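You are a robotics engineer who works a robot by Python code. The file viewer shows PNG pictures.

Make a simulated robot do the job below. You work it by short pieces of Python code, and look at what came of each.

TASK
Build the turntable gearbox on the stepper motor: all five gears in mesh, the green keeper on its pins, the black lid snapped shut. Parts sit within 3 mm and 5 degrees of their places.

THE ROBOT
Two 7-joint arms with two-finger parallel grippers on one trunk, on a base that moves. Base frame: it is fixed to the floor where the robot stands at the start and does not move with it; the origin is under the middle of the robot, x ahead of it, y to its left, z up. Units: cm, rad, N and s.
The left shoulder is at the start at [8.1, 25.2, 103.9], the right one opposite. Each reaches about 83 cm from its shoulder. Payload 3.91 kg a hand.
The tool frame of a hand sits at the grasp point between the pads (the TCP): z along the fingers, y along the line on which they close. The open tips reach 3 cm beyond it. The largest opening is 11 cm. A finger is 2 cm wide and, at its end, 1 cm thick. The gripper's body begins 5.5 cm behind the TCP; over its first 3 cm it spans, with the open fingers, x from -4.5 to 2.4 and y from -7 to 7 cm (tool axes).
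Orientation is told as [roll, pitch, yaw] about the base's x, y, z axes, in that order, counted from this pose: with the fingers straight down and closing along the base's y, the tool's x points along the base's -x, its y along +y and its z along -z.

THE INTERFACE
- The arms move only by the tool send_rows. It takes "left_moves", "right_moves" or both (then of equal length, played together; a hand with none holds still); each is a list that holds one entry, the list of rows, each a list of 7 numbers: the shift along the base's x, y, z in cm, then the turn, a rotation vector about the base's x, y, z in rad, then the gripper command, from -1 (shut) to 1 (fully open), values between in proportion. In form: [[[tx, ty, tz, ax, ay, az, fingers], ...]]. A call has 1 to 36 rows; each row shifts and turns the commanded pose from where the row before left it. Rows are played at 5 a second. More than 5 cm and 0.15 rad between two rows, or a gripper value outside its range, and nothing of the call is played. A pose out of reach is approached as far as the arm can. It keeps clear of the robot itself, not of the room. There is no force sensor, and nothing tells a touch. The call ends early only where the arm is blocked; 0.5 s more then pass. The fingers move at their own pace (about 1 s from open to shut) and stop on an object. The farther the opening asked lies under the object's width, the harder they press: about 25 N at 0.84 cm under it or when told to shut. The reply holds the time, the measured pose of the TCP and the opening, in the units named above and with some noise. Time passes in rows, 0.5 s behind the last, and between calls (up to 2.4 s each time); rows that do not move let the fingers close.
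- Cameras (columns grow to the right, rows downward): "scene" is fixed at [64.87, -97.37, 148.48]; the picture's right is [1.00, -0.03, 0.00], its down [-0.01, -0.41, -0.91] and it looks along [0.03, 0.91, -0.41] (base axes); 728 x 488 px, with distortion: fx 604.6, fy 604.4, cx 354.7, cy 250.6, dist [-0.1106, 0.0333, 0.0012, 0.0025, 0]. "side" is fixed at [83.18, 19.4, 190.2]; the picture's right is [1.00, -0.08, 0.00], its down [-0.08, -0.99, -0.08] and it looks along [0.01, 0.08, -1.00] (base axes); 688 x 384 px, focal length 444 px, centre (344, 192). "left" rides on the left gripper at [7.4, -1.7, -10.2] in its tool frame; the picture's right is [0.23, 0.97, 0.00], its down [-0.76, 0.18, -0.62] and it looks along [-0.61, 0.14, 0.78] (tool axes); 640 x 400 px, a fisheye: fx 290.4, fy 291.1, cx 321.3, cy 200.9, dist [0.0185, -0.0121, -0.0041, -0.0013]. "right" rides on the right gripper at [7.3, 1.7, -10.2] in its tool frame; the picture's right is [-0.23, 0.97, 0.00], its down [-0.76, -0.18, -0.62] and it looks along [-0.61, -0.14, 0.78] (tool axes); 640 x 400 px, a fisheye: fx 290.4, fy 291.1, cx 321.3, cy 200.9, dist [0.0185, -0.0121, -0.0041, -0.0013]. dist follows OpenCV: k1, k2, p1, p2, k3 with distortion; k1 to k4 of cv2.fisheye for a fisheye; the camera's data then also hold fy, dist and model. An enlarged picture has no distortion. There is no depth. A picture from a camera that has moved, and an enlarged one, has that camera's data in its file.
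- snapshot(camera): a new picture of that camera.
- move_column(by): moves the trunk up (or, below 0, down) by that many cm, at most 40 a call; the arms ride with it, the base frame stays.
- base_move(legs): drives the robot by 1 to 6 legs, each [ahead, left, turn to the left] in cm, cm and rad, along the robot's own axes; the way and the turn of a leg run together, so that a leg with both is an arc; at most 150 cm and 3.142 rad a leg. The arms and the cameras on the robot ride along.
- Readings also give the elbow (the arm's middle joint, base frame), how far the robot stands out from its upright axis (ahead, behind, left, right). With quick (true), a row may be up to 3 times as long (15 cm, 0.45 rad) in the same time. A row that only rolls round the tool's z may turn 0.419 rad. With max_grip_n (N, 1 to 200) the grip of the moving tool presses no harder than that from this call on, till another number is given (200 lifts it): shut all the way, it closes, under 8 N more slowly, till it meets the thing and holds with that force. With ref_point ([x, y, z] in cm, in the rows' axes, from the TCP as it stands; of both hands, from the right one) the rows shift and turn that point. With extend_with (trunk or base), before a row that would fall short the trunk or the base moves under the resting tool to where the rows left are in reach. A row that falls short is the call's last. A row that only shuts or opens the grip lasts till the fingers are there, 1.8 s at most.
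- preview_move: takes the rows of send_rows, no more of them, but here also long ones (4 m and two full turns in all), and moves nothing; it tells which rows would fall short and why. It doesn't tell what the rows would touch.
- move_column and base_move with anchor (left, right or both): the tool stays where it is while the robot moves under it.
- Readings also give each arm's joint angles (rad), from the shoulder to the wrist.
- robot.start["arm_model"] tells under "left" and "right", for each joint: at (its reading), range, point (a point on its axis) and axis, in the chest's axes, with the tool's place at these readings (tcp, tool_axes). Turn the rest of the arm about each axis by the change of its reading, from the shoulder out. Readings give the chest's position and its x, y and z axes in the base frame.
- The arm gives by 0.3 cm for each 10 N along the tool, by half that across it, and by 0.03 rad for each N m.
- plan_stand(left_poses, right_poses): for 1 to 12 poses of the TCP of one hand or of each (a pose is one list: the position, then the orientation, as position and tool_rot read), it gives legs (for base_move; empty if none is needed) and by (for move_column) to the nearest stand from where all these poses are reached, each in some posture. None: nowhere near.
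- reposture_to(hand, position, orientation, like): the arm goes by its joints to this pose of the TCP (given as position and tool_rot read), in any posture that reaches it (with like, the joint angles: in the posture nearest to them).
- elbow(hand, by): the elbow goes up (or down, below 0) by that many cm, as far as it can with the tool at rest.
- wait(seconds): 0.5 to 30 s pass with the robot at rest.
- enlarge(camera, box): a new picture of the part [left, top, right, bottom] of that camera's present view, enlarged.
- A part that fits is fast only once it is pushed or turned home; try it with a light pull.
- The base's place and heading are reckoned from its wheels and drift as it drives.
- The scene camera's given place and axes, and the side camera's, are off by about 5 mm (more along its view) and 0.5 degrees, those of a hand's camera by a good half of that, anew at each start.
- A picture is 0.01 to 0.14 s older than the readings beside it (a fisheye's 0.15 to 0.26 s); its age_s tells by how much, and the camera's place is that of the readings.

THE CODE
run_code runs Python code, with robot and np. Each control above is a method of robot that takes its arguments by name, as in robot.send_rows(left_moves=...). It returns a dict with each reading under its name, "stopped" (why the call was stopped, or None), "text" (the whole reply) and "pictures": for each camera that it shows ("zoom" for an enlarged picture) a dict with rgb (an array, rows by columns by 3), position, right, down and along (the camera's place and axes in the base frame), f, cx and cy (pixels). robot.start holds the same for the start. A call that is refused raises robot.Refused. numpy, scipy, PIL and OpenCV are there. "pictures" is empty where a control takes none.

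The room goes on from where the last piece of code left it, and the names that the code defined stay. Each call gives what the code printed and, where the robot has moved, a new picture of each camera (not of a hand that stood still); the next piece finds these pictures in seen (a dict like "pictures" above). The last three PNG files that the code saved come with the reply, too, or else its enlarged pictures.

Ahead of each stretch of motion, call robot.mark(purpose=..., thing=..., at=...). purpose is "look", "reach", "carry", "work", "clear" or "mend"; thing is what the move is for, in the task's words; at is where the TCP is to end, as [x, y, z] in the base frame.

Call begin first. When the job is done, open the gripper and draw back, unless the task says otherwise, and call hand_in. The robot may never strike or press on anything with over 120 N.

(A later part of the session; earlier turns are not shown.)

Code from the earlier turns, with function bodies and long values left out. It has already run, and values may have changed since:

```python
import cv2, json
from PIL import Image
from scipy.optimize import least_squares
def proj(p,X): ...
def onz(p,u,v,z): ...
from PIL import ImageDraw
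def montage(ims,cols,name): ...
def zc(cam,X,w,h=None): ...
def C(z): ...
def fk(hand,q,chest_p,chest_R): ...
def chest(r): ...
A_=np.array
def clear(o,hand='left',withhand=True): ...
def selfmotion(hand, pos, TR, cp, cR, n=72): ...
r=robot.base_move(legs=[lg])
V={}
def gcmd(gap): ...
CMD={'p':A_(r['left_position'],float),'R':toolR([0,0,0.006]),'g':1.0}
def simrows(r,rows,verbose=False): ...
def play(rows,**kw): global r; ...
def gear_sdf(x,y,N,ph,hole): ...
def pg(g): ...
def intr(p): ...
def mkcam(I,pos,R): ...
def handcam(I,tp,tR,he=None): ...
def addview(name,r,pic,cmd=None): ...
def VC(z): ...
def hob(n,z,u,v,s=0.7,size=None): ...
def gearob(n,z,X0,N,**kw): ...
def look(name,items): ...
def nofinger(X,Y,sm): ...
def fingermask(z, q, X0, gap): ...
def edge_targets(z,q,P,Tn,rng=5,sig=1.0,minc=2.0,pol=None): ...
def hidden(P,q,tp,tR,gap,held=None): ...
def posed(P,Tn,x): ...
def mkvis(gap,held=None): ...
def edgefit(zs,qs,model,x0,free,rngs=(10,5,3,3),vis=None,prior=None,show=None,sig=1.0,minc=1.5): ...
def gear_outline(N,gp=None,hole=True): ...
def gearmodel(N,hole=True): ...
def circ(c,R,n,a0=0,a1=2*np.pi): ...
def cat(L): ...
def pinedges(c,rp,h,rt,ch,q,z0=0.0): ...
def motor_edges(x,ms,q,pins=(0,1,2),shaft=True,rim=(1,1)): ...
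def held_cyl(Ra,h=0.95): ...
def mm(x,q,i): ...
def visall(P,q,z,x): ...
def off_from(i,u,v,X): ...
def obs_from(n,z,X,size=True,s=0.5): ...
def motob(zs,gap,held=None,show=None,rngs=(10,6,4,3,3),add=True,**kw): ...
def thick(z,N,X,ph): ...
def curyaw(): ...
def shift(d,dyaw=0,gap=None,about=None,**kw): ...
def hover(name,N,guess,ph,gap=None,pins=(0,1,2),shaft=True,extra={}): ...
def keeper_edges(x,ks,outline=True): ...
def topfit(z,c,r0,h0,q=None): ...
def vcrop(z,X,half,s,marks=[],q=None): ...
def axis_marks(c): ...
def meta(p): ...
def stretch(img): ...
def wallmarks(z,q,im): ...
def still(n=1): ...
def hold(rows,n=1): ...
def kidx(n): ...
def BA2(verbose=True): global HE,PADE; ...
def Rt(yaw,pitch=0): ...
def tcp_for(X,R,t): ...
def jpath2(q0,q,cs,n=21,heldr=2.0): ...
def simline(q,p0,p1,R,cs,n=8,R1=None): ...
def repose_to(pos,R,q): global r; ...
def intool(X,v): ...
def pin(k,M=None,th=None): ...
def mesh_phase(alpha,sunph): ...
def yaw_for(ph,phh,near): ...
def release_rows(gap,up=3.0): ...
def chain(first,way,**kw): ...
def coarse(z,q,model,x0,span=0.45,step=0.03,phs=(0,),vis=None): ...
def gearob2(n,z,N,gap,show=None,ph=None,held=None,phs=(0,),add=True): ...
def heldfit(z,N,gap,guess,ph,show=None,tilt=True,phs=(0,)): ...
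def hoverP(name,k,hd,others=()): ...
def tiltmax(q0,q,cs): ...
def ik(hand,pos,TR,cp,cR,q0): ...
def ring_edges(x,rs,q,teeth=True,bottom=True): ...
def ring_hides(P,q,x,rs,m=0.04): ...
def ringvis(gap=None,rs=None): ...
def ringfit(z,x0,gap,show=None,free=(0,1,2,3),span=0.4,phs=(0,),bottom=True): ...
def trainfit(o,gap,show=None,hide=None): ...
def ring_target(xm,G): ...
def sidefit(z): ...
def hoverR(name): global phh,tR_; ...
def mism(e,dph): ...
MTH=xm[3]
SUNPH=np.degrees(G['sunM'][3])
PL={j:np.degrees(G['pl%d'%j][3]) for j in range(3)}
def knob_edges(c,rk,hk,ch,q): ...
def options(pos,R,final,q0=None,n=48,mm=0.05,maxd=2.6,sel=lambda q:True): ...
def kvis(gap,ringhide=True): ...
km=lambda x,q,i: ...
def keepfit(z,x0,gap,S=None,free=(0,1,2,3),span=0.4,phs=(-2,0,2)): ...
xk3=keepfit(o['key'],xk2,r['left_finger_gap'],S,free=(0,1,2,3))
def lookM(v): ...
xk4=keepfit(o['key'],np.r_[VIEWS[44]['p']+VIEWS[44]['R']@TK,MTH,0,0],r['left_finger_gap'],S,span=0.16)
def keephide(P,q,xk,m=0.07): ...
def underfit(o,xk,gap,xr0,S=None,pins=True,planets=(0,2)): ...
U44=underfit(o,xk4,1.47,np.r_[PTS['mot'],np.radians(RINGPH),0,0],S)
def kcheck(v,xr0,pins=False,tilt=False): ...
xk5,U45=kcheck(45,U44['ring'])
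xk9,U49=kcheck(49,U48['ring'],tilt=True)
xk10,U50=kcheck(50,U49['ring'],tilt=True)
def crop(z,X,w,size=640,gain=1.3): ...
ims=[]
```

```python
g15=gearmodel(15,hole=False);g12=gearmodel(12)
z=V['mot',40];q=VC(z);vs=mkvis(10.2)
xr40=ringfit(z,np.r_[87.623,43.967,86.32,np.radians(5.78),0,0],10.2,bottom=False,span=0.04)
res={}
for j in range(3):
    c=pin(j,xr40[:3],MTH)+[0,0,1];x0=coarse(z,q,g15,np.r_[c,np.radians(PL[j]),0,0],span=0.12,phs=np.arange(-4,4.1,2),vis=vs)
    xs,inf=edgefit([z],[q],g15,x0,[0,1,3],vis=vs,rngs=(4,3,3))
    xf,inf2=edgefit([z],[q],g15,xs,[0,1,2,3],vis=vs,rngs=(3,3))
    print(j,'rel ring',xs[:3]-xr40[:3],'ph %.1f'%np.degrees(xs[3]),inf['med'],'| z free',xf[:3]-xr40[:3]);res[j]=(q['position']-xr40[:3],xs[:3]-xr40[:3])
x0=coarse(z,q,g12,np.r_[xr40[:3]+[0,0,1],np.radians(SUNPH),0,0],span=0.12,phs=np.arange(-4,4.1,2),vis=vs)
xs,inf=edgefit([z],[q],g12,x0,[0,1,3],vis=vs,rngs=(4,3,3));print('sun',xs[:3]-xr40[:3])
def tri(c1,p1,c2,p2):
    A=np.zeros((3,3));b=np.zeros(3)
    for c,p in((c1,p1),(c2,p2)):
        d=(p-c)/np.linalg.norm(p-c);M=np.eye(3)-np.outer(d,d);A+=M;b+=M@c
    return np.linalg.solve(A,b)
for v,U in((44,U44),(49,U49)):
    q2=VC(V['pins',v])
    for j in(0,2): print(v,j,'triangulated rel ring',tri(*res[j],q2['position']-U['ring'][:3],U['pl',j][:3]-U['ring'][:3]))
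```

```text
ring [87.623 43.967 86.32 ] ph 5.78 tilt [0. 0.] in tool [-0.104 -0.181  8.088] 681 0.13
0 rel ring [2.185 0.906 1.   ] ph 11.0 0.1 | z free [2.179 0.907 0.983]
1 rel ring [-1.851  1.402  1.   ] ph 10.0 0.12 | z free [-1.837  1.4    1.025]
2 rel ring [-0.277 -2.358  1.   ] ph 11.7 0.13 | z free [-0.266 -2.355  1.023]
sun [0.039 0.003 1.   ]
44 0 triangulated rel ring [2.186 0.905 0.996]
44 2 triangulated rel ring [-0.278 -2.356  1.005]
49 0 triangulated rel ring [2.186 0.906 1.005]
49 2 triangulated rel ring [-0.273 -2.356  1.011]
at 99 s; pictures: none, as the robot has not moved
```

```python
robot.mark(purpose='work',thing='green keeper',at=[87.8,44.0,90.6])
play(hold([[0,0,0.35,0,0,0,-1],[0,0,0.25,0,0,0,-1]],2),max_grip_n=25)
xk11,U51=kcheck(51,U50['ring'])
```

```text
t 99.9 stop None | tcp [87.92, 44.02, 91.72] rot [-0.003, 0.001, 1.981] gap 1.46 | q [0.689, 2.363, -1.421, 1.758, -0.471, 0.684, -1.538] elb [68.15, 35.0, 132.59]
   fk-d [-0.15  0.01 -0.08] chest [36.67, -4.95, 112.34] base [32.49, -1.85, -0.707] clr {'stand': 7.3, 'supp': 8.7}
   cmd [87.81 43.99 91.67] meas-cmd [0.11 0.03 0.05] [ 0.    -0.003  0.001]
keeper [87.791 44.008 88.537] ph 23.07 tilt [0. 0.] 114 0.09 in tool [ 0.131 -0.007  3.165]
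ring [87.742 43.982 86.185] ph 5.68 923 0.19 | keeper - ring [0.048 0.026 2.353] ph diff 17.39
 planet 0 [89.927 44.888 87.185] ph 11.0 167 0.19 rel ring [2.185 0.906] | to hole [-0.043 -0.048]
 planet 2 [87.462 41.63  87.185] ph 11.7 213 0.14 rel ring [-0.281 -2.353] | to hole [-0.043 -0.027]
at 100 s; pictures: scene, left, side, m1.png
```

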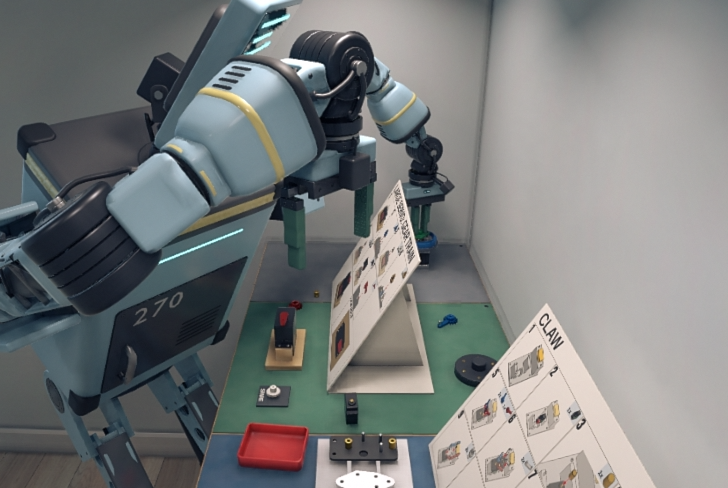

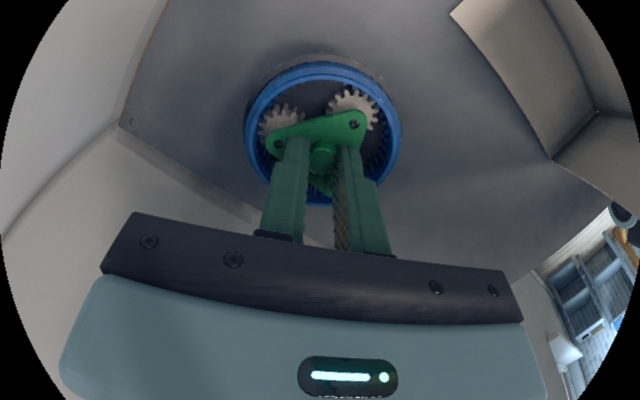

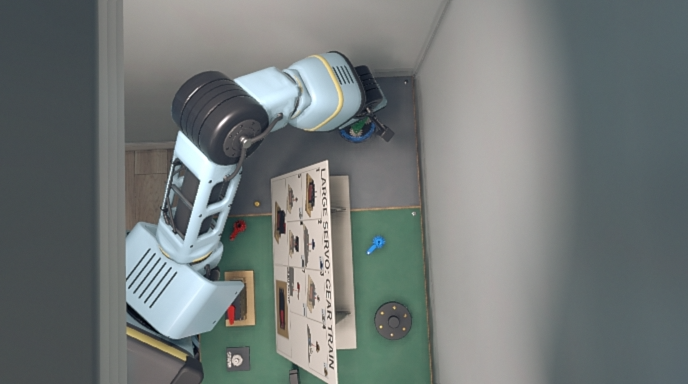

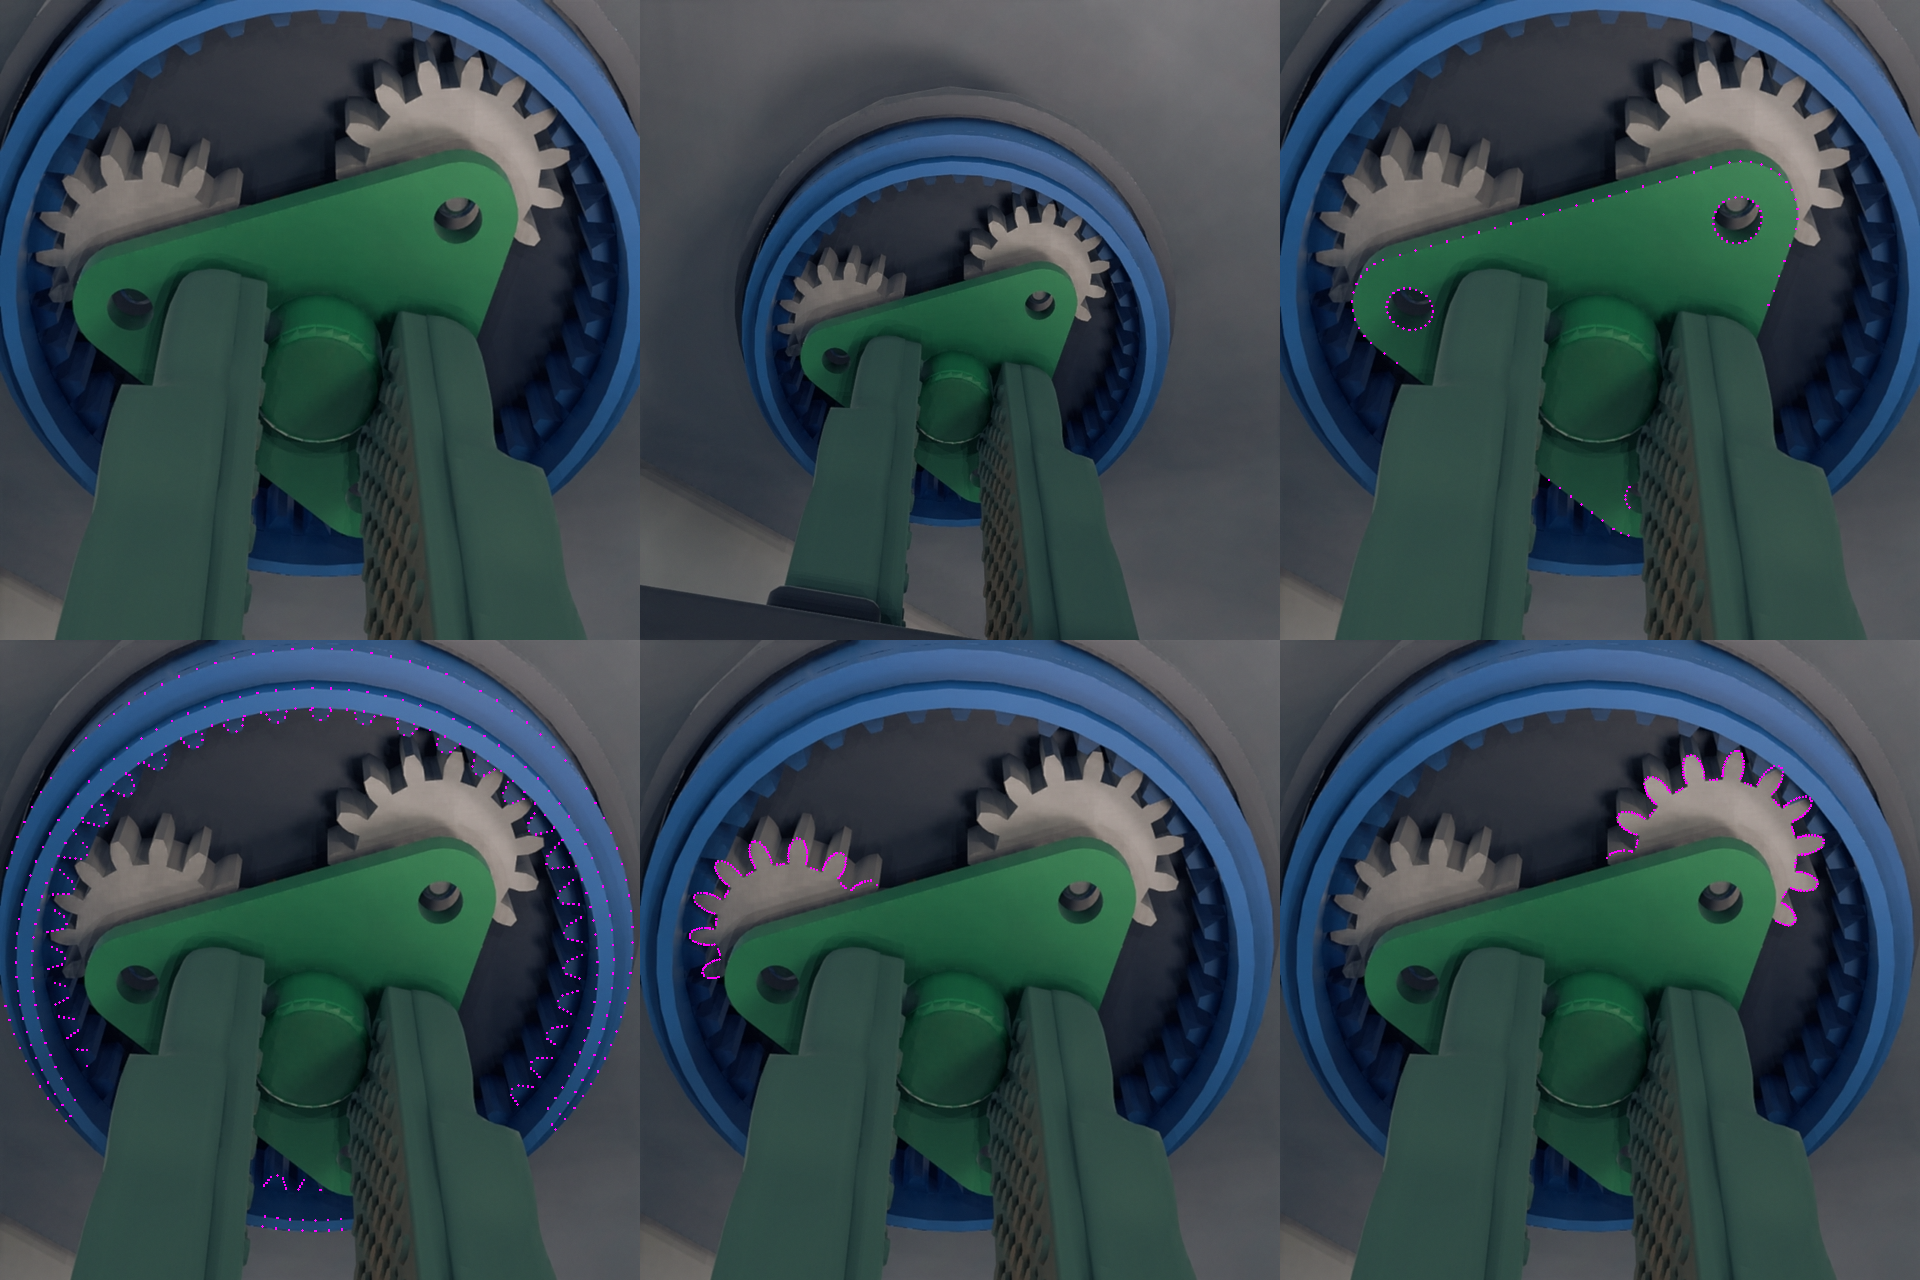

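```python
play(hold([[-0.01,-0.01,-0.3,0,0,0,-1],[0,0,-0.35,0,0,0,-1],[0,0,-0.35,0,0,0,-1]],1))
xk12,U52=kcheck(52,U51['ring'])
if xk12[2]-U52['ring'][2]<1.6:
    play(hold([[0,0,-0.45,0,0,0,-1],[0,0,-0.4,0,0,0,-1],[0,0,-0.3,0,0,0,-1]],2))
    xk13,U53=kcheck(53,U52['ring'],tilt=True)
```

```text
t 100.8 stop None | tcp [87.85, 44.04, 90.85] rot [-0.003, 0.001, 1.983] gap 1.46 | q [0.688, 2.344, -1.426, 1.756, -0.476, 0.665, -1.534] elb [68.49, 34.97, 132.2]
   fk-d [-0.06 -0.   -0.04] chest [36.64, -4.96, 112.35] base [32.49, -1.85, -0.707] clr {'stand': 6.9, 'supp': 8.5}
   cmd [87.8  43.98 90.67] meas-cmd [0.05 0.06 0.18] [ 0.    -0.003  0.003]
keeper [87.765 43.958 87.698] ph 23.17 tilt [0. 0.] 113 0.15 in tool [ 0.131 -0.004  3.163]
ring [87.727 43.961 86.134] ph 5.79 922 0.21 | keeper - ring [ 0.038 -0.004  1.565] ph diff 17.38
 planet 0 [89.911 44.873 87.134] ph 11.0 177 0.14 rel ring [2.184 0.912] | to hole [-0.032 -0.017]
 planet 2 [87.449 41.608 87.134] ph 11.8 211 0.14 rel ring [-0.278 -2.353] | to hole [-0.034  0.002]
t 101.9 stop None | tcp [87.82, 44.02, 90.66] rot [-0.005, 0.0, 1.985] gap 1.47 | q [0.686, 2.335, -1.426, 1.749, -0.476, 0.665, -1.532] elb [68.98, 35.03, 132.03]
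   fk-d [-0.02 -0.07  0.05] chest [36.53, -5.14, 112.4] base [32.49, -1.85, -0.707] clr {'stand': 6.7, 'supp': 8.4}
   cmd [87.8  43.98 89.52] meas-cmd [0.02 0.04 1.14] [ 0.002 -0.005  0.005]
keeper [87.775 43.939 87.628] ph 23.22 tilt [0. 0.] 109 0.16 in tool [ 0.129 -0.012  3.054]
keeper [87.773 43.943 87.616] ph 23.06 tilt [ 0.19 -0.32] 109 0.14 in tool [ 0.125 -0.012  3.066]
ring [87.751 43.944 86.13 ] ph 5.80 906 0.16 | keeper - ring [ 0.024 -0.005  1.498] ph diff 17.42
 planet 0 [89.935 44.855 87.13 ] ph 11.1 179 0.18 rel ring [2.184 0.91 ] | to hole [-0.017 -0.019]
 planet 2 [87.477 41.592 87.13 ] ph 11.8 209 0.14 rel ring [-0.275 -2.353] | to hole [-0.019  0.005]
at 102 s; pictures: scene, left, side, m1.png
```

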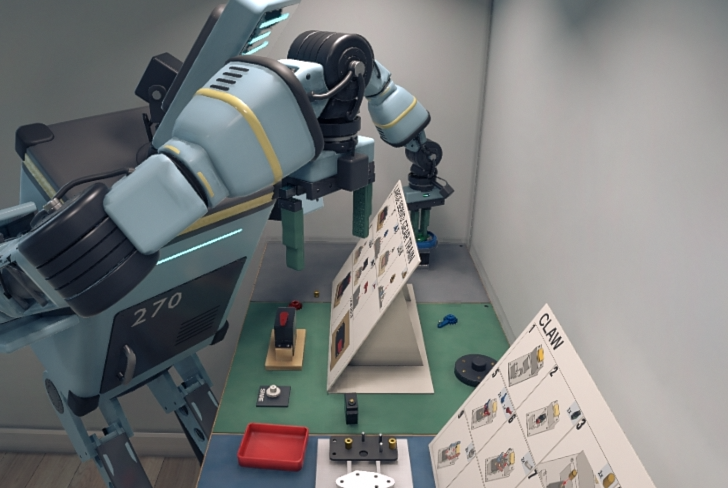

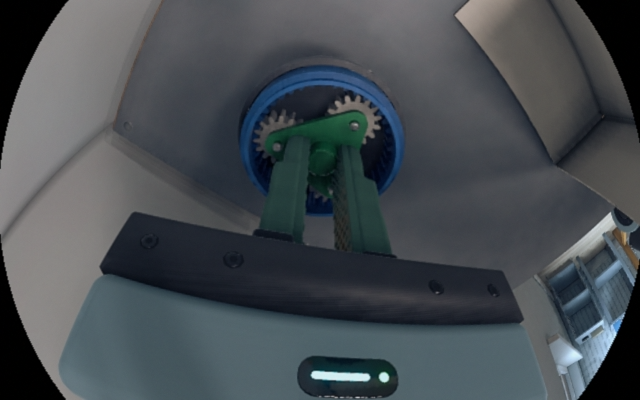

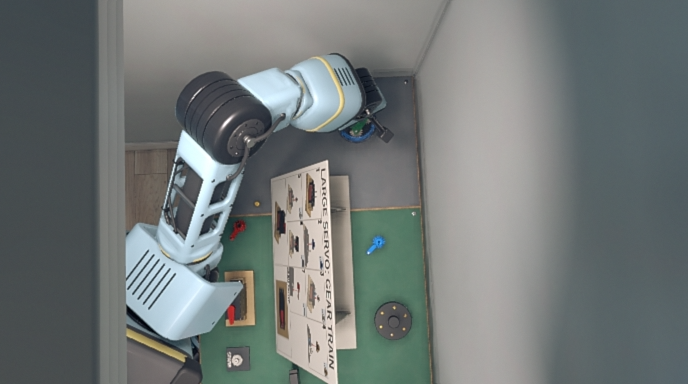

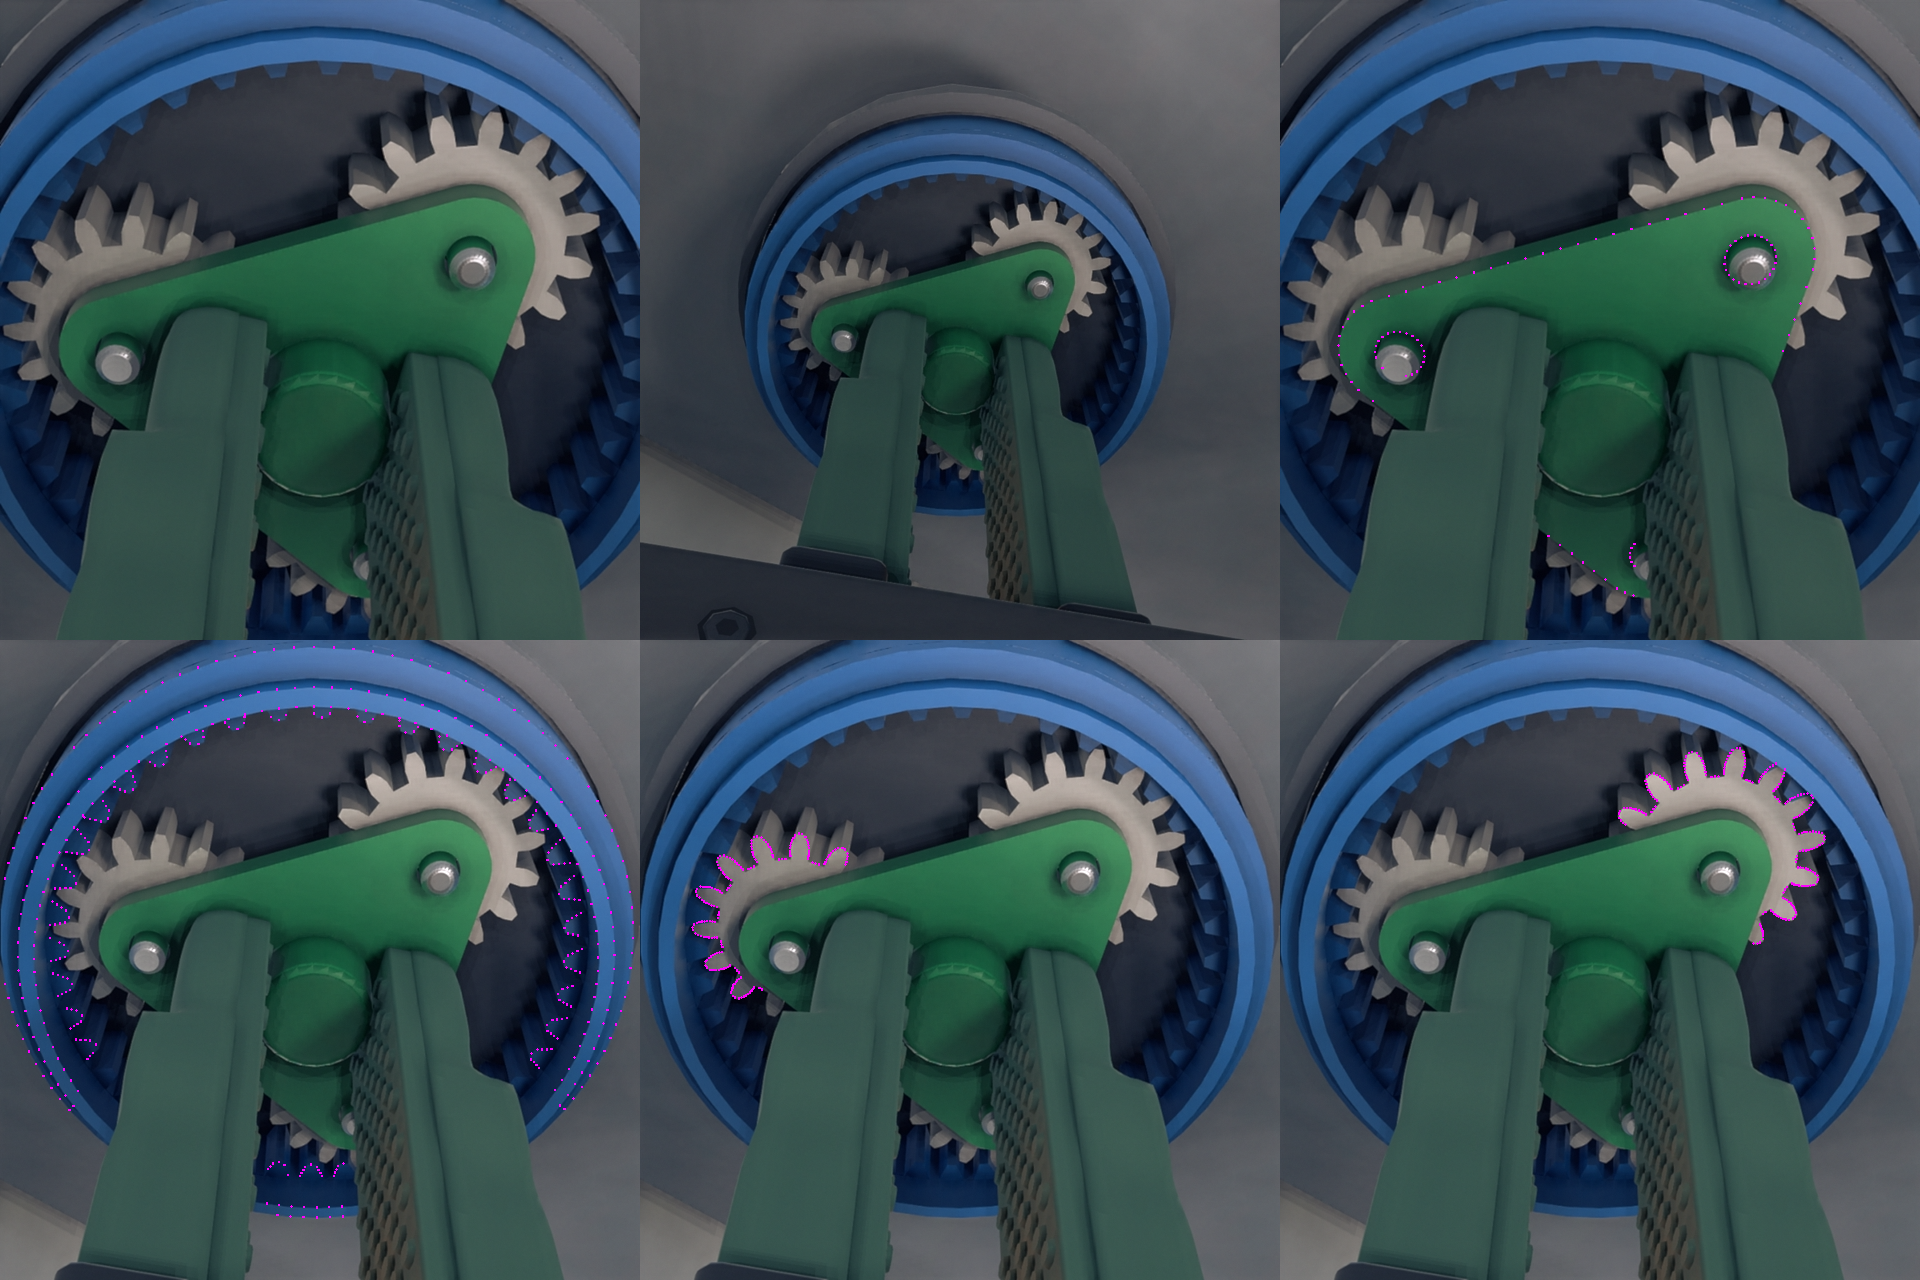

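```python
cs=chest(r);qnow=A_(r['left_joint angles'])
q1,_,_=ik('left',A_([87.8,43.98,94.5]),CMD['R'],*cs,qnow);print(q1.round(2))
pL=A_([93.2,-4.0,84.5])
for yaw in (0,45,90,113,135):
    print('yaw',yaw)
    for zz in (84.5,92):
        best=[]
        for q,mg in selfmotion('left',A_([93.2,-4.0,zz]),Rt(yaw),*cs,n=48):
            if q[1]<1.6 or mg<0.03 or q[5]<0: continue
            o_=fk('left',q,*cs);c=clear(o_);ca=clear(o_,withhand=False);best.append((min(ca.values()),min(c.values()),q,o_[2][3],c))
        best.sort(key=lambda a:-a[0])
        for b in best[:3]: print('  ',zz,'arm %.1f all %.1f'%b[:2],b[2].round(2),b[3].round(0),{k:round(v,1) for k,v in b[4].items() if v<7})
```

```text
[ 0.7   2.41 -1.4   1.74 -0.46  0.76 -1.55]
yaw 0
   84.5 arm 4.7 all 4.7 [-0.35  2.48  0.17  1.86 -1.04  0.66 -1.92] [ 84.  14. 127.] {'stand': 4.7, 'supp': 4.9, 'wallB': 5.2}
   84.5 arm 4.6 all 4.6 [-0.38  2.38  0.28  1.86 -1.17  0.76 -1.84] [ 85.  16. 125.] {'stand': 4.6, 'supp': 4.9, 'wallB': 5.2}
   84.5 arm 4.5 all 4.5 [-0.43  2.28  0.39  1.86 -1.28  0.86 -1.79] [ 85.  19. 123.] {'stand': 4.5, 'supp': 4.9, 'wallB': 5.2}
   92 arm 5.2 all 3.2 [-0.14  2.49  0.14  1.89 -0.91  0.8  -2.01] [ 81.  16. 131.] {'stand': 3.2, 'wallB': 5.2}
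   92 arm 5.2 all 3.2 [-0.17  2.38  0.24  1.89 -1.04  0.89 -1.93] [ 82.  18. 129.] {'stand': 3.2, 'wallB': 5.2}
   92 arm 5.2 all 3.2 [-0.21  2.29  0.35  1.89 -1.15  0.99 -1.87] [ 83.  20. 127.] {'stand': 3.2, 'wallB': 5.2}
yaw 45
   84.5 arm 4.7 all 4.4 [-0.35  2.48  0.17  1.86 -1.04  0.66 -1.13] [ 84.  14. 127.] {'stand': 4.7, 'wallB': 4.4}
   84.5 arm 4.6 all 4.4 [-0.38  2.38  0.28  1.86 -1.17  0.76 -1.06] [ 85.  16. 125.] {'stand': 4.6, 'wallB': 4.4}
   84.5 arm 4.5 all 4.4 [-0.43  2.28  0.39  1.86 -1.28  0.86 -1.01] [ 85.  19. 123.] {'stand': 4.5, 'wallB': 4.4}
   92 arm 5.2 all 4.4 [-0.14  2.49  0.14  1.89 -0.91  0.8  -1.22] [ 81.  16. 131.] {'stand': 6.9, 'wallB': 4.4}
   92 arm 5.2 all 4.4 [-0.17  2.39  0.24  1.89 -1.04  0.89 -1.14] [ 82.  18. 129.] {'stand': 6.9, 'wallB': 4.4}
   92 arm 5.2 all 4.4 [-0.21  2.29  0.35  1.89 -1.15  0.99 -1.08] [ 83.  20. 127.] {'stand': 6.9, 'wallB': 4.4}
yaw 90
   84.5 arm 4.7 all 3.0 [-0.35  2.48  0.17  1.86 -1.04  0.66 -0.35] [ 84.  14. 127.] {'stand': 4.7, 'supp': 6.0, 'wallB': 3.0}
   84.5 arm 4.6 all 3.0 [-0.38  2.38  0.28  1.86 -1.17  0.76 -0.27] [ 85.  16. 125.] {'stand': 4.6, 'supp': 6.0, 'wallB': 3.0}
   84.5 arm 4.5 all 3.0 [-0.43  2.28  0.39  1.86 -1.28  0.86 -0.22] [ 85.  19. 123.] {'stand': 4.5, 'supp': 6.0, 'wallB': 3.0}
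   92 arm 5.2 all 3.0 [-0.14  2.49  0.14  1.89 -0.91  0.8  -0.44] [ 81.  16. 131.] {'stand': 6.3, 'wallB': 3.0}
   92 arm 5.2 all 3.0 [-0.17  2.39  0.24  1.89 -1.04  0.89 -0.36] [ 82.  18. 129.] {'stand': 6.3, 'wallB': 3.0}
   92 arm 5.2 all 3.0 [-0.21  2.29  0.35  1.89 -1.15  0.99 -0.29] [ 83.  20. 127.] {'stand': 6.3, 'wallB': 3.0}
yaw 113
   84.5 arm 4.7 all 3.2 [-0.35  2.48  0.17  1.86 -1.04  0.66  0.05] [ 84.  14. 127.] {'stand': 4.7, 'supp': 6.4, 'wallB': 3.2}
   84.5 arm 4.6 all 3.2 [-0.38  2.38  0.28  1.86 -1.17  0.76  0.13] [ 85.  16. 125.] {'stand': 4.6, 'supp': 6.4, 'wallB': 3.2}
   84.5 arm 4.5 all 3.2 [-0.43  2.28  0.39  1.86 -1.28  0.86  0.18] [ 85.  19. 123.] {'stand': 4.5, 'supp': 6.4, 'wallB': 3.2}
   92 arm 5.2 all 3.2 [-0.14  2.49  0.14  1.89 -0.91  0.8  -0.04] [ 81.  16. 131.] {'stand': 6.7, 'wallB': 3.2}
   92 arm 5.2 all 3.2 [-0.17  2.39  0.24  1.89 -1.04  0.89  0.04] [ 82.  18. 129.] {'stand': 6.7, 'wallB': 3.2}
   92 arm 5.2 all 3.2 [-0.21  2.29  0.35  1.89 -1.15  0.99  0.11] [ 83.  20. 127.] {'stand': 6.7, 'wallB': 3.2}
yaw 135
   84.5 arm 4.7 all 1.1 [-0.35  2.48  0.17  1.86 -1.04  0.66  0.44] [ 84.  14. 127.] {'stand': 4.7, 'wallB': 1.1}
   84.5 arm 4.6 all 1.1 [-0.38  2.38  0.28  1.86 -1.17  0.76  0.51] [ 85.  16. 125.] {'stand': 4.6, 'wallB': 1.1}
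   84.5 arm 4.5 all 1.1 [-0.43  2.28  0.39  1.86 -1.28  0.86  0.56] [ 85.  19. 123.] {'stand': 4.5, 'wallB': 1.1}
   92 arm 5.2 all 1.1 [-0.14  2.49  0.14  1.89 -0.91  0.8   0.35] [ 81.  16. 131.] {'wallB': 1.1}
   92 arm 5.2 all 1.1 [-0.17  2.39  0.24  1.89 -1.04  0.89  0.43] [ 82.  18. 129.] {'wallB': 1.1}
   92 arm 5.2 all 1.1 [-0.21  2.29  0.35  1.89 -1.15  0.99  0.49] [ 83.  20. 127.] {'wallB': 1.1}
at 102 s; pictures: none, as the robot has not moved
```

```python
RL=Rt(45)
relK=[[0,0,0.5,0,0,0,-1],[0,0,0.4,0,0,0,-1],[0,0,0.1,0,0,0,gcmd(2.0)],[0,0,0.1,0,0,0,gcmd(2.0)],[0,0,0.7,0,0,0,gcmd(2.0)]]
for via in ([[89,43.6,94.5],100],[[92,42,95],90],[[94,38,95],80]):
    rows=relK+chain(relK,[(A_([87.8,43.98,92.5]),None,2.0),(A_(via[0]),Rt(via[1]),4.5)],v=3.0)
    print('VIA',via);q1=simrows(r,rows)
    opts=options([93.4,-3.5,91],RL,[[93.2,-4,84.5]],q0=q1,maxd=3.0,mm=0.05,sel=lambda q:q[5]>0 and -0.35<q[2]<0.45)
print('rows only')
rows=relK+chain(relK,[(A_([87.8,43.98,92.5]),None,2.0),([92,42,95],Rt(95),4.5),([94.5,32,95],Rt(75),4.5),([94.5,5,93],Rt(50),4.5),([93.4,-3.5,91],RL,4.5)],v=4.5)
simrows(r,rows,True)
```

```text
VIA [[89, 43.6, 94.5], 100]
sim end q [ 0.74  2.38 -1.37  1.72 -0.54  0.79 -1.71] elb [ 66.9  34.9 133.2] worst {'stand': 6.3} jmargin 0.18 rows 9
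0 [-0.23  2.27  0.35  1.89 -1.17  0.97 -1.08] [ 83.  21. 126.] dip 0.0 dev 6.7 tilt 6 {'stand': 5.8, 'wallB': -1.0, 'tip': 4.8, 'motor': 3.0} | then [-0.41  2.32  0.35  1.86 -1.24  0.82 -1.03] [({'stand': 4.5, 'wallB': 4.2}, 0.25)]
1 [-0.18  2.37  0.23  1.89 -1.06  0.88 -1.14] [ 82.  19. 129.] dip 0.0 dev 7.5 tilt 6 {'stand': 5.9, 'wallB': -1.3, 'tip': 3.9, 'motor': 3.0} | then [-0.37  2.41  0.24  1.86 -1.13  0.72 -1.08] [({'stand': 4.6, 'wallB': 4.2}, 0.15)]
2 [-0.16  2.47  0.14  1.89 -0.93  0.78 -1.22] [ 81.  16. 131.] dip 0.0 dev 8.5 tilt 6 {'stand': 5.9, 'wallB': -1.7, 'tip': 3.1, 'motor': 3.0} | then [-0.34  2.51  0.14  1.86 -0.99  0.63 -1.17] [({'stand': 4.7, 'wallB': 4.2}, 0.06)]
VIA [[92, 42, 95], 90]
sim end q [ 0.72  2.34 -1.27  1.66 -0.59  0.85 -1.79] elb [ 68.2  35.  132.3] worst {'stand': 6.3, 'wallB': 5.5} jmargin 0.20 rows 11
0 [-0.23  2.27  0.35  1.89 -1.17  0.97 -1.08] [ 83.  21. 126.] dip 0.0 dev 6.2 tilt 6 {'stand': 6.7, 'wallB': -1.8, 'tip': 3.8, 'motor': 3.5} | then [-0.41  2.32  0.35  1.86 -1.24  0.82 -1.03] [({'stand': 4.5, 'wallB': 4.2}, 0.25)]
1 [-0.18  2.37  0.23  1.89 -1.06  0.88 -1.14] [ 82.  19. 129.] dip 0.0 dev 7.1 tilt 5 {'stand': 6.9, 'wallB': -2.1, 'tip': 3.0, 'motor': 3.5} | then [-0.37  2.41  0.24  1.86 -1.13  0.72 -1.08] [({'stand': 4.6, 'wallB': 4.2}, 0.15)]
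2 [-0.16  2.47  0.14  1.89 -0.93  0.78 -1.22] [ 81.  16. 131.] dip 0.0 dev 8.0 tilt 6 {'wallB': -2.4, 'tip': 2.3, 'motor': 3.5} | then [-0.34  2.51  0.14  1.86 -0.99  0.63 -1.17] [({'stand': 4.7, 'wallB': 4.2}, 0.06)]
VIA [[94, 38, 95], 80]
sim end q [ 0.67  2.33 -1.14  1.69 -0.64  0.86 -1.83] elb [ 69.4  34.2 132.3] worst {'stand': 6.3, 'wallB': 3.5} jmargin 0.20 rows 12
0 [-0.23  2.27  0.35  1.89 -1.17  0.97 -1.08] [ 83.  21. 126.] dip 0.0 dev 5.2 tilt 5 {'stand': 6.7, 'wallB': -1.6, 'tip': 3.8, 'motor': 3.9} | then [-0.41  2.32  0.35  1.86 -1.24  0.82 -1.03] [({'stand': 4.5, 'wallB': 4.2}, 0.25)]
1 [-0.18  2.37  0.23  1.89 -1.06  0.88 -1.14] [ 82.  19. 129.] dip 0.0 dev 5.9 tilt 5 {'stand': 6.9, 'wallB': -1.9, 'tip': 3.1, 'motor': 3.9} | then [-0.37  2.41  0.24  1.86 -1.13  0.72 -1.08] [({'stand': 4.6, 'wallB': 4.2}, 0.15)]
2 [-0.16  2.47  0.14  1.89 -0.93  0.78 -1.22] [ 81.  16. 131.] dip 0.0 dev 6.8 tilt 5 {'wallB': -2.1, 'tip': 2.5, 'motor': 3.9} | then [-0.34  2.51  0.14  1.86 -0.99  0.63 -1.17] [({'stand': 4.7, 'wallB': 4.2}, 0.06)]
rows only
    [87.8 44.  90. ] [ 0.68  2.32 -1.43  1.74 -0.48  0.66 -1.53] [ 69.  35. 132.] {}
    [87.8 44.  90.4] [ 0.69  2.33 -1.43  1.74 -0.48  0.67 -1.54] [ 69.  35. 132.] {}
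    [87.8 44.  90.5] [ 0.69  2.33 -1.43  1.74 -0.48  0.67 -1.54] [ 69.  35. 132.] {}
    [87.8 44.  90.6] [ 0.69  2.33 -1.43  1.74 -0.48  0.67 -1.54] [ 69.  35. 132.] {}
    [87.8 44.  91.3] [ 0.69  2.35 -1.42  1.75 -0.47  0.68 -1.54] [ 68.  35. 132.] {}
    [88.1 43.8 92.7] [ 0.7   2.37 -1.41  1.74 -0.48  0.72 -1.55] [ 68.  35. 133.] {}
    [89.8 43.1 93.7] [ 0.7   2.36 -1.35  1.71 -0.51  0.77 -1.62] [ 68.  35. 133.] {}
    [91.4 42.3 94.7] [ 0.7   2.35 -1.29  1.67 -0.55  0.82 -1.7 ] [ 68.  35. 133.] {}
    [92.6 39.6 95. ] [ 0.68  2.35 -1.21  1.7  -0.59  0.83 -1.73] [ 69.  34. 133.] {'wallB': 4.9}
    [93.5 36.  95. ] [ 0.63  2.36 -1.11  1.75 -0.63  0.82 -1.74] [ 70.  33. 133.] {'stand': 5.9, 'wallB': 3.9}
    [94.4 32.3 95. ] [ 0.59  2.36 -1.    1.79 -0.67  0.81 -1.74] [ 70.  32. 133.] {'stand': 5.9, 'wallB': 3.0}
    [94.5 28.  94.7] [ 0.53  2.37 -0.9   1.86 -0.7   0.78 -1.69] [ 71.  31. 134.] {'wallB': 2.8}
    [94.5 23.6 94.4] [ 0.45  2.39 -0.78  1.92 -0.72  0.75 -1.64] [ 72.  29. 134.] {'wallB': 2.8}
    [94.5 19.3 94.1] [ 0.36  2.41 -0.65  1.96 -0.74  0.73 -1.58] [ 74.  27. 135.] {'wallB': 2.8}
    [94.5 14.9 93.7] [ 0.27  2.43 -0.51  1.97 -0.74  0.71 -1.53] [ 75.  25. 135.] {'wallB': 2.9}
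    [94.5 10.5 93.4] [ 0.17  2.46 -0.37  1.97 -0.74  0.7  -1.5 ] [ 77.  22. 134.] {'wallB': 2.9}
    [94.5  6.1 93.1] [ 0.08  2.5  -0.24  1.95 -0.73  0.7  -1.47] [ 78.  20. 134.] {'wallB': 3.0}
    [94.1  1.8 92.2] [-0.03  2.55 -0.13  1.93 -0.72  0.68 -1.44] [ 79.  17. 134.] {'wallB': 3.5}
    [93.6 -1.6 91.4] [-0.1   2.56 -0.01  1.91 -0.76  0.69 -1.36] [ 80.  15. 133.] {'wallB': 3.9}
    [93.4 -3.5 91. ] [-0.15  2.56  0.06  1.89 -0.8   0.71 -1.31] [ 81.  14. 132.] {'wallB': 4.2}
sim end q [-0.15  2.56  0.06  1.89 -0.8   0.71 -1.31] elb [ 80.6  14.1 131.9] worst {'stand': 5.7, 'wallB': 2.8} jmargin 0.00 rows 20
at 102 s; pictures: none, as the robot has not moved
```

```python
zs_=zc('scene',A_([93.2,-4,81.3]),35);zd_=zc('side',A_([93.2,-4,81.3]),28)
ims=[Image.fromarray(np.clip(a['rgb'].astype(float)*1.6,0,255).astype(np.uint8)) for a in [zs_,zd_,V['lid',0],V['lid',1],V['lid',2]]]
print([i.size for i in ims])
montage([i.resize((640,int(640*i.height/i.width))) for i in ims],3,'m1.png')
```

```text
[(728, 485), (688, 384), (640, 640), (640, 640), (640, 640)]
at 102 s; pictures: m1.png
```

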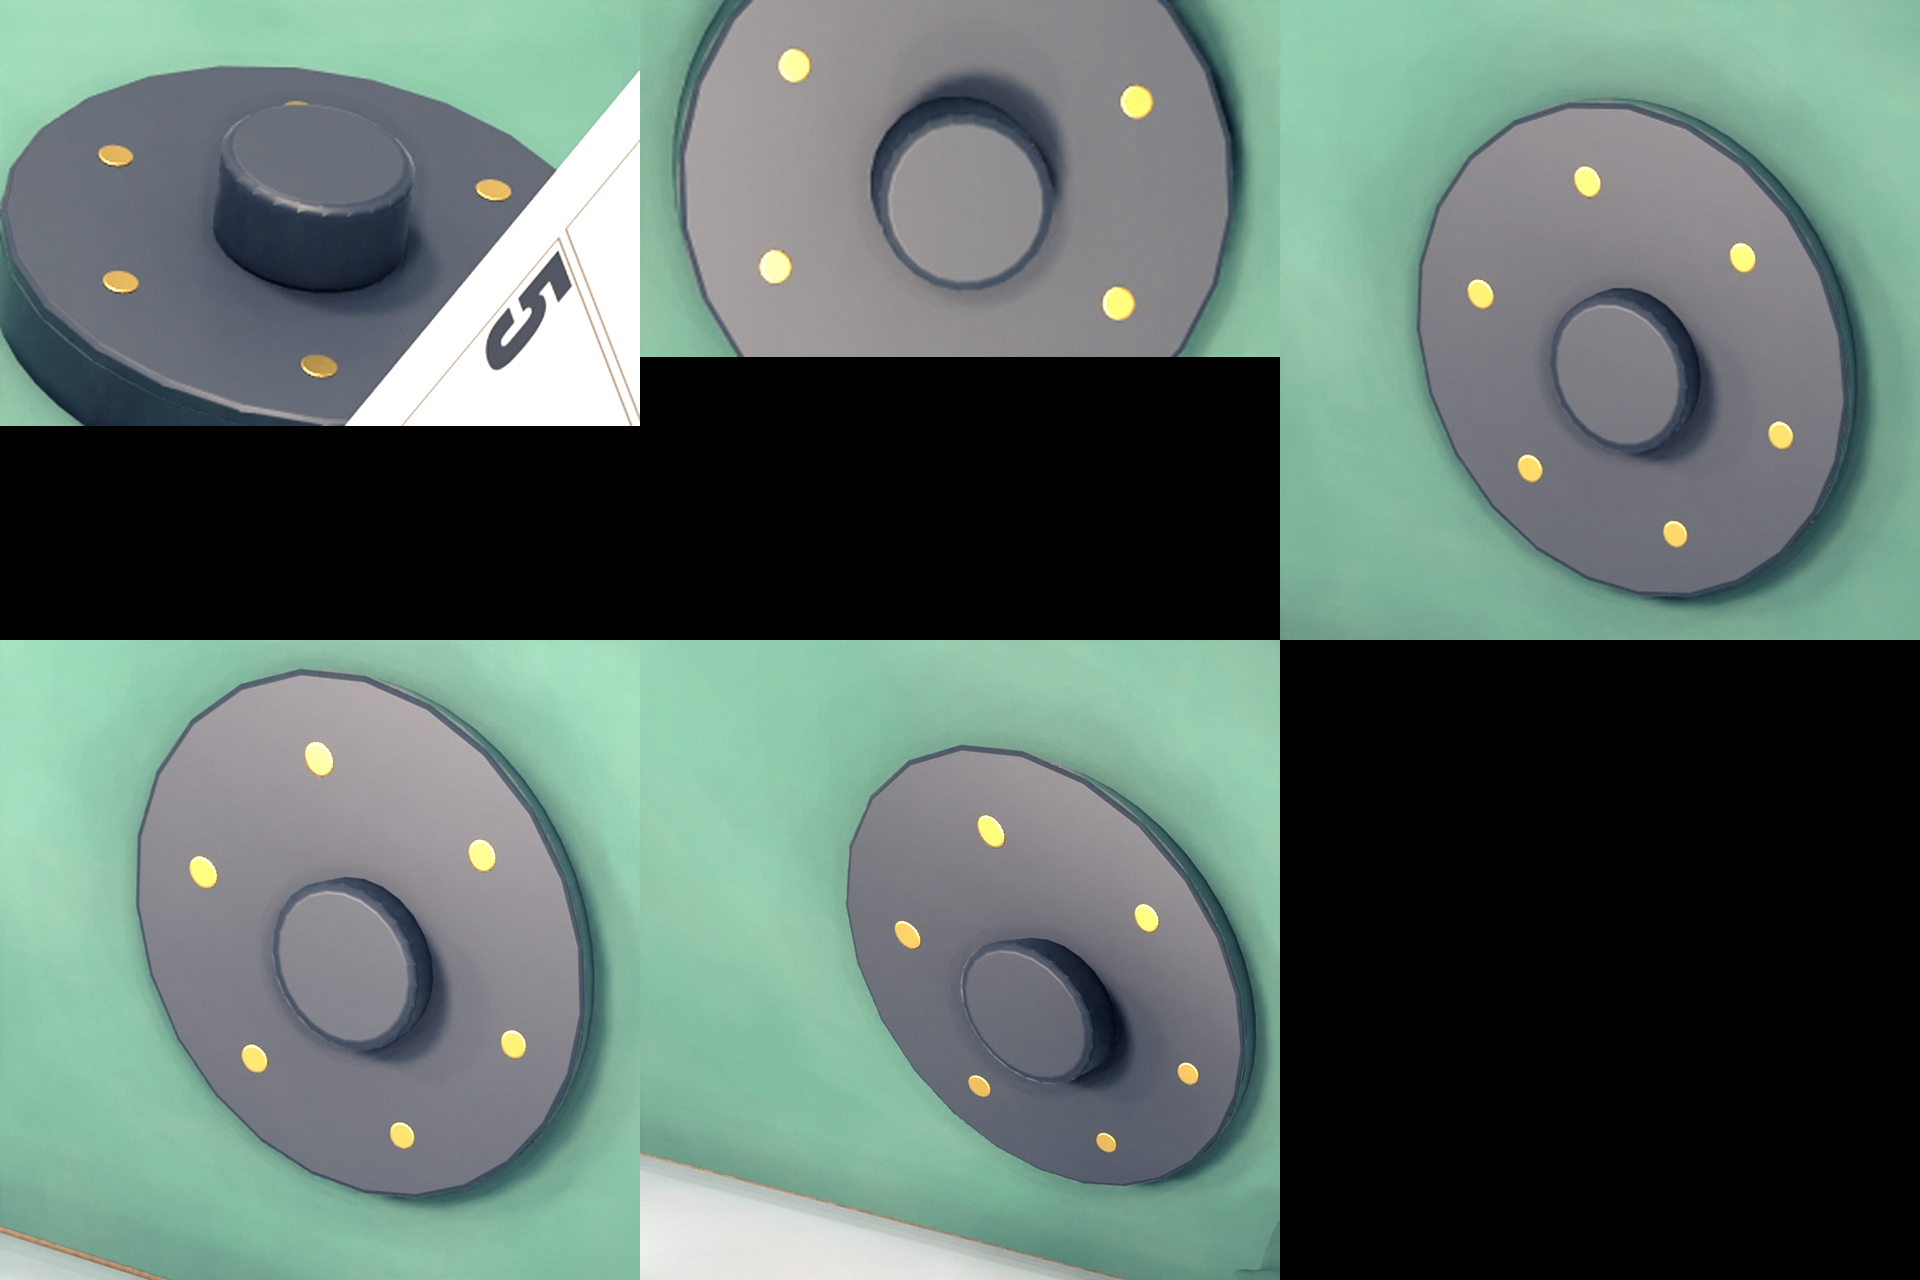

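```python
from scipy import ndimage as ndi
def dots(z,mina=25):
    a=z['rgb'].astype(float);s=(a[...,0]-a[...,2])/(a.sum(2)+30)
    m=(s>0.13)&(a[...,0]>a[...,1]*0.98);m=ndi.binary_opening(m,iterations=1);L,n=ndi.label(m);out=[]
    for k in range(1,n+1):
        yy,xx=np.nonzero(L==k)
        if len(yy)<mina or len(yy)>4000: continue
        ev=np.linalg.eigvalsh(np.cov(xx,yy))
        if ev[1]/max(ev[0],1e-6)>9 or len(yy)<0.8*4*np.pi*np.sqrt(ev[0]*ev[1]): continue
        out.append([xx.mean(),yy.mean(),len(yy)])
    return A_(out)
zs_=zc('scene',A_([93.2,-4,81.0]),60);zd_=zc('side',A_([93.2,-4,81.3]),76)
Z=[V['lid',0],V['lid',1],V['lid',2],zd_,zs_];Q=[VC(a) for a in Z[:3]]+[C(zd_),C(zs_)]
D=[dots(a) for a in Z];print([len(d) for d in D])
def dotsP(x,rd): a=x[3]+np.arange(6)*np.pi/3;return x[:3]+rd*np.stack([np.cos(a),np.sin(a),0*a],1)
for d,q in zip(D,Q):
    P=A_([onz(q,(u,v),81.6) for u,v,_ in d]).reshape(len(d),-1)[:,:2]
    c=P.mean(0);print(len(d),c,np.linalg.norm(P-c,axis=1).round(2),(np.degrees(np.arctan2(*(P-c).T[::-1]))%60).round(1))
```

```text
[6, 7, 6, 6, 4]
Traceback (most recent call last):
  File "code123", line 17, in <module>
    P=A_([onz(q,(u,v),81.6) for u,v,_ in d]).reshape(len(d),-1)[:,:2]
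          ~~~^^^^^^^^^^^^^^
TypeError: onz() missing 1 required positional argument: 'z'
at 102 s; pictures: 660_zoom.png, 662_zoom.png
```

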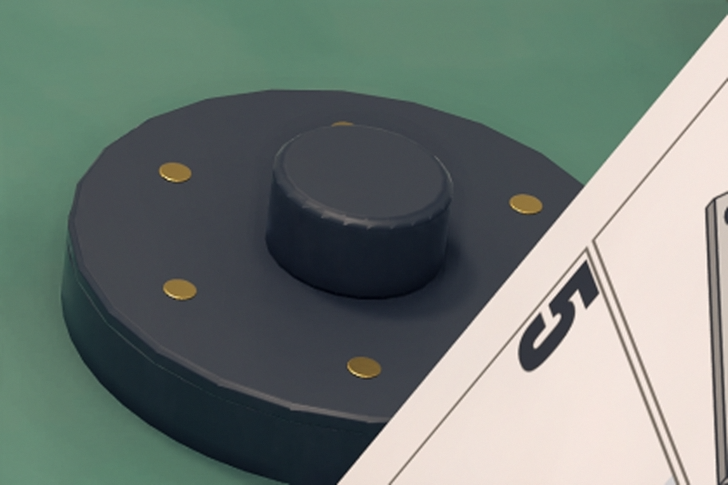

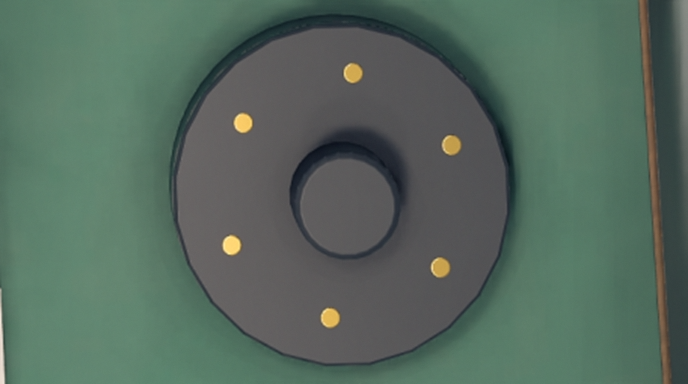

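```python
for d,q in zip(D,Q):
    P=A_([np.ravel(onz(q,u,v,81.6)) for u,v,_ in d])[:,:2]
    c=A_([93.2,-4.0]);ok=np.abs(np.linalg.norm(P-c,axis=1)-3.2)<0.9;P=P[ok]
    if len(P)==6: c=P.mean(0)
    print(len(P),c,np.linalg.norm(P-c,axis=1).round(2),(np.degrees(np.arctan2(*(P-c).T[::-1]))%60).round(1))
def dotres(x,rd,d,q):
    uv=proj(q,dotsP(x,rd));dd=np.linalg.norm(d[:,None,:2]-uv[None],axis=2);k=dd.argmin(1);ok=dd.min(1)<60
    return ((d[:,:2]-uv[k])*ok[:,None]).ravel()
f=lambda y:np.concatenate([dotres(y[:4],y[4],d,q)/q['f']*np.linalg.norm(y[:3]-q['position'])*10 for d,q in zip(D[:3],Q[:3])])
s=least_squares(f,[93.2,-4,81.6,np.radians(20),3.2]);print(s.x,np.degrees(s.x[3]),np.abs(s.fun).max())
xl=s.x.copy()
# scene view: own offset, then profile
q=Q[4];d=D[4]
s2=least_squares(lambda y:dotres(np.r_[y[0],y[1],xl[2],y[2]],y[3],d,q),[xl[0],xl[1],xl[3],xl[4]]);print(s2.x,np.abs(s2.fun).max())
c=A_([s2.x[0],s2.x[1],xl[2]])
im=Image.fromarray(np.clip(zs_['rgb']*1.7,0,255).astype(np.uint8)).resize((1456,970),Image.BICUBIC);dr=ImageDraw.Draw(im)
for R_,h,col in((4.46,-0.1,'magenta'),(4.46,-1.6,'yellow'),(1.4,0,'red'),(1.4,1.3,'cyan'),(1.28,1.4,'white')):
    for u,v in proj(q,circ(c+[0,0,h],R_,90)[0])*2+0.5: dr.ellipse([u-1.5,v-1.5,u+1.5,v+1.5],fill=col)
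im.save('m1.png')
```

```text
6 [93.265 -3.749] [3.2  3.2  3.19 3.2  3.19 3.2 ] [20.  20.  20.1 20.  20.1 20. ]
6 [93.253 -3.763] [3.19 3.19 3.19 3.19 3.19 3.19] [20.1 20.  20.  19.9 20.  20. ]
6 [93.223 -3.73 ] [3.17 3.16 3.17 3.17 3.16 3.17] [20.1 20.  20.1 20.  20.1 20.1]
6 [93.111 -4.009] [3.2  3.21 3.21 3.2  3.21 3.2 ] [19.8 19.9 19.7 19.8 19.9 19.7]
3 [93.2 -4. ] [3.05 2.59 3.97] [38.9  2.4 30.7]
[93.273 -3.788 81.475  0.35   3.202] 20.04688169161435 0.32043347336354994
[92.841 -4.785  0.343  3.193] 0.2817403438145334
at 102 s; pictures: m1.png
```

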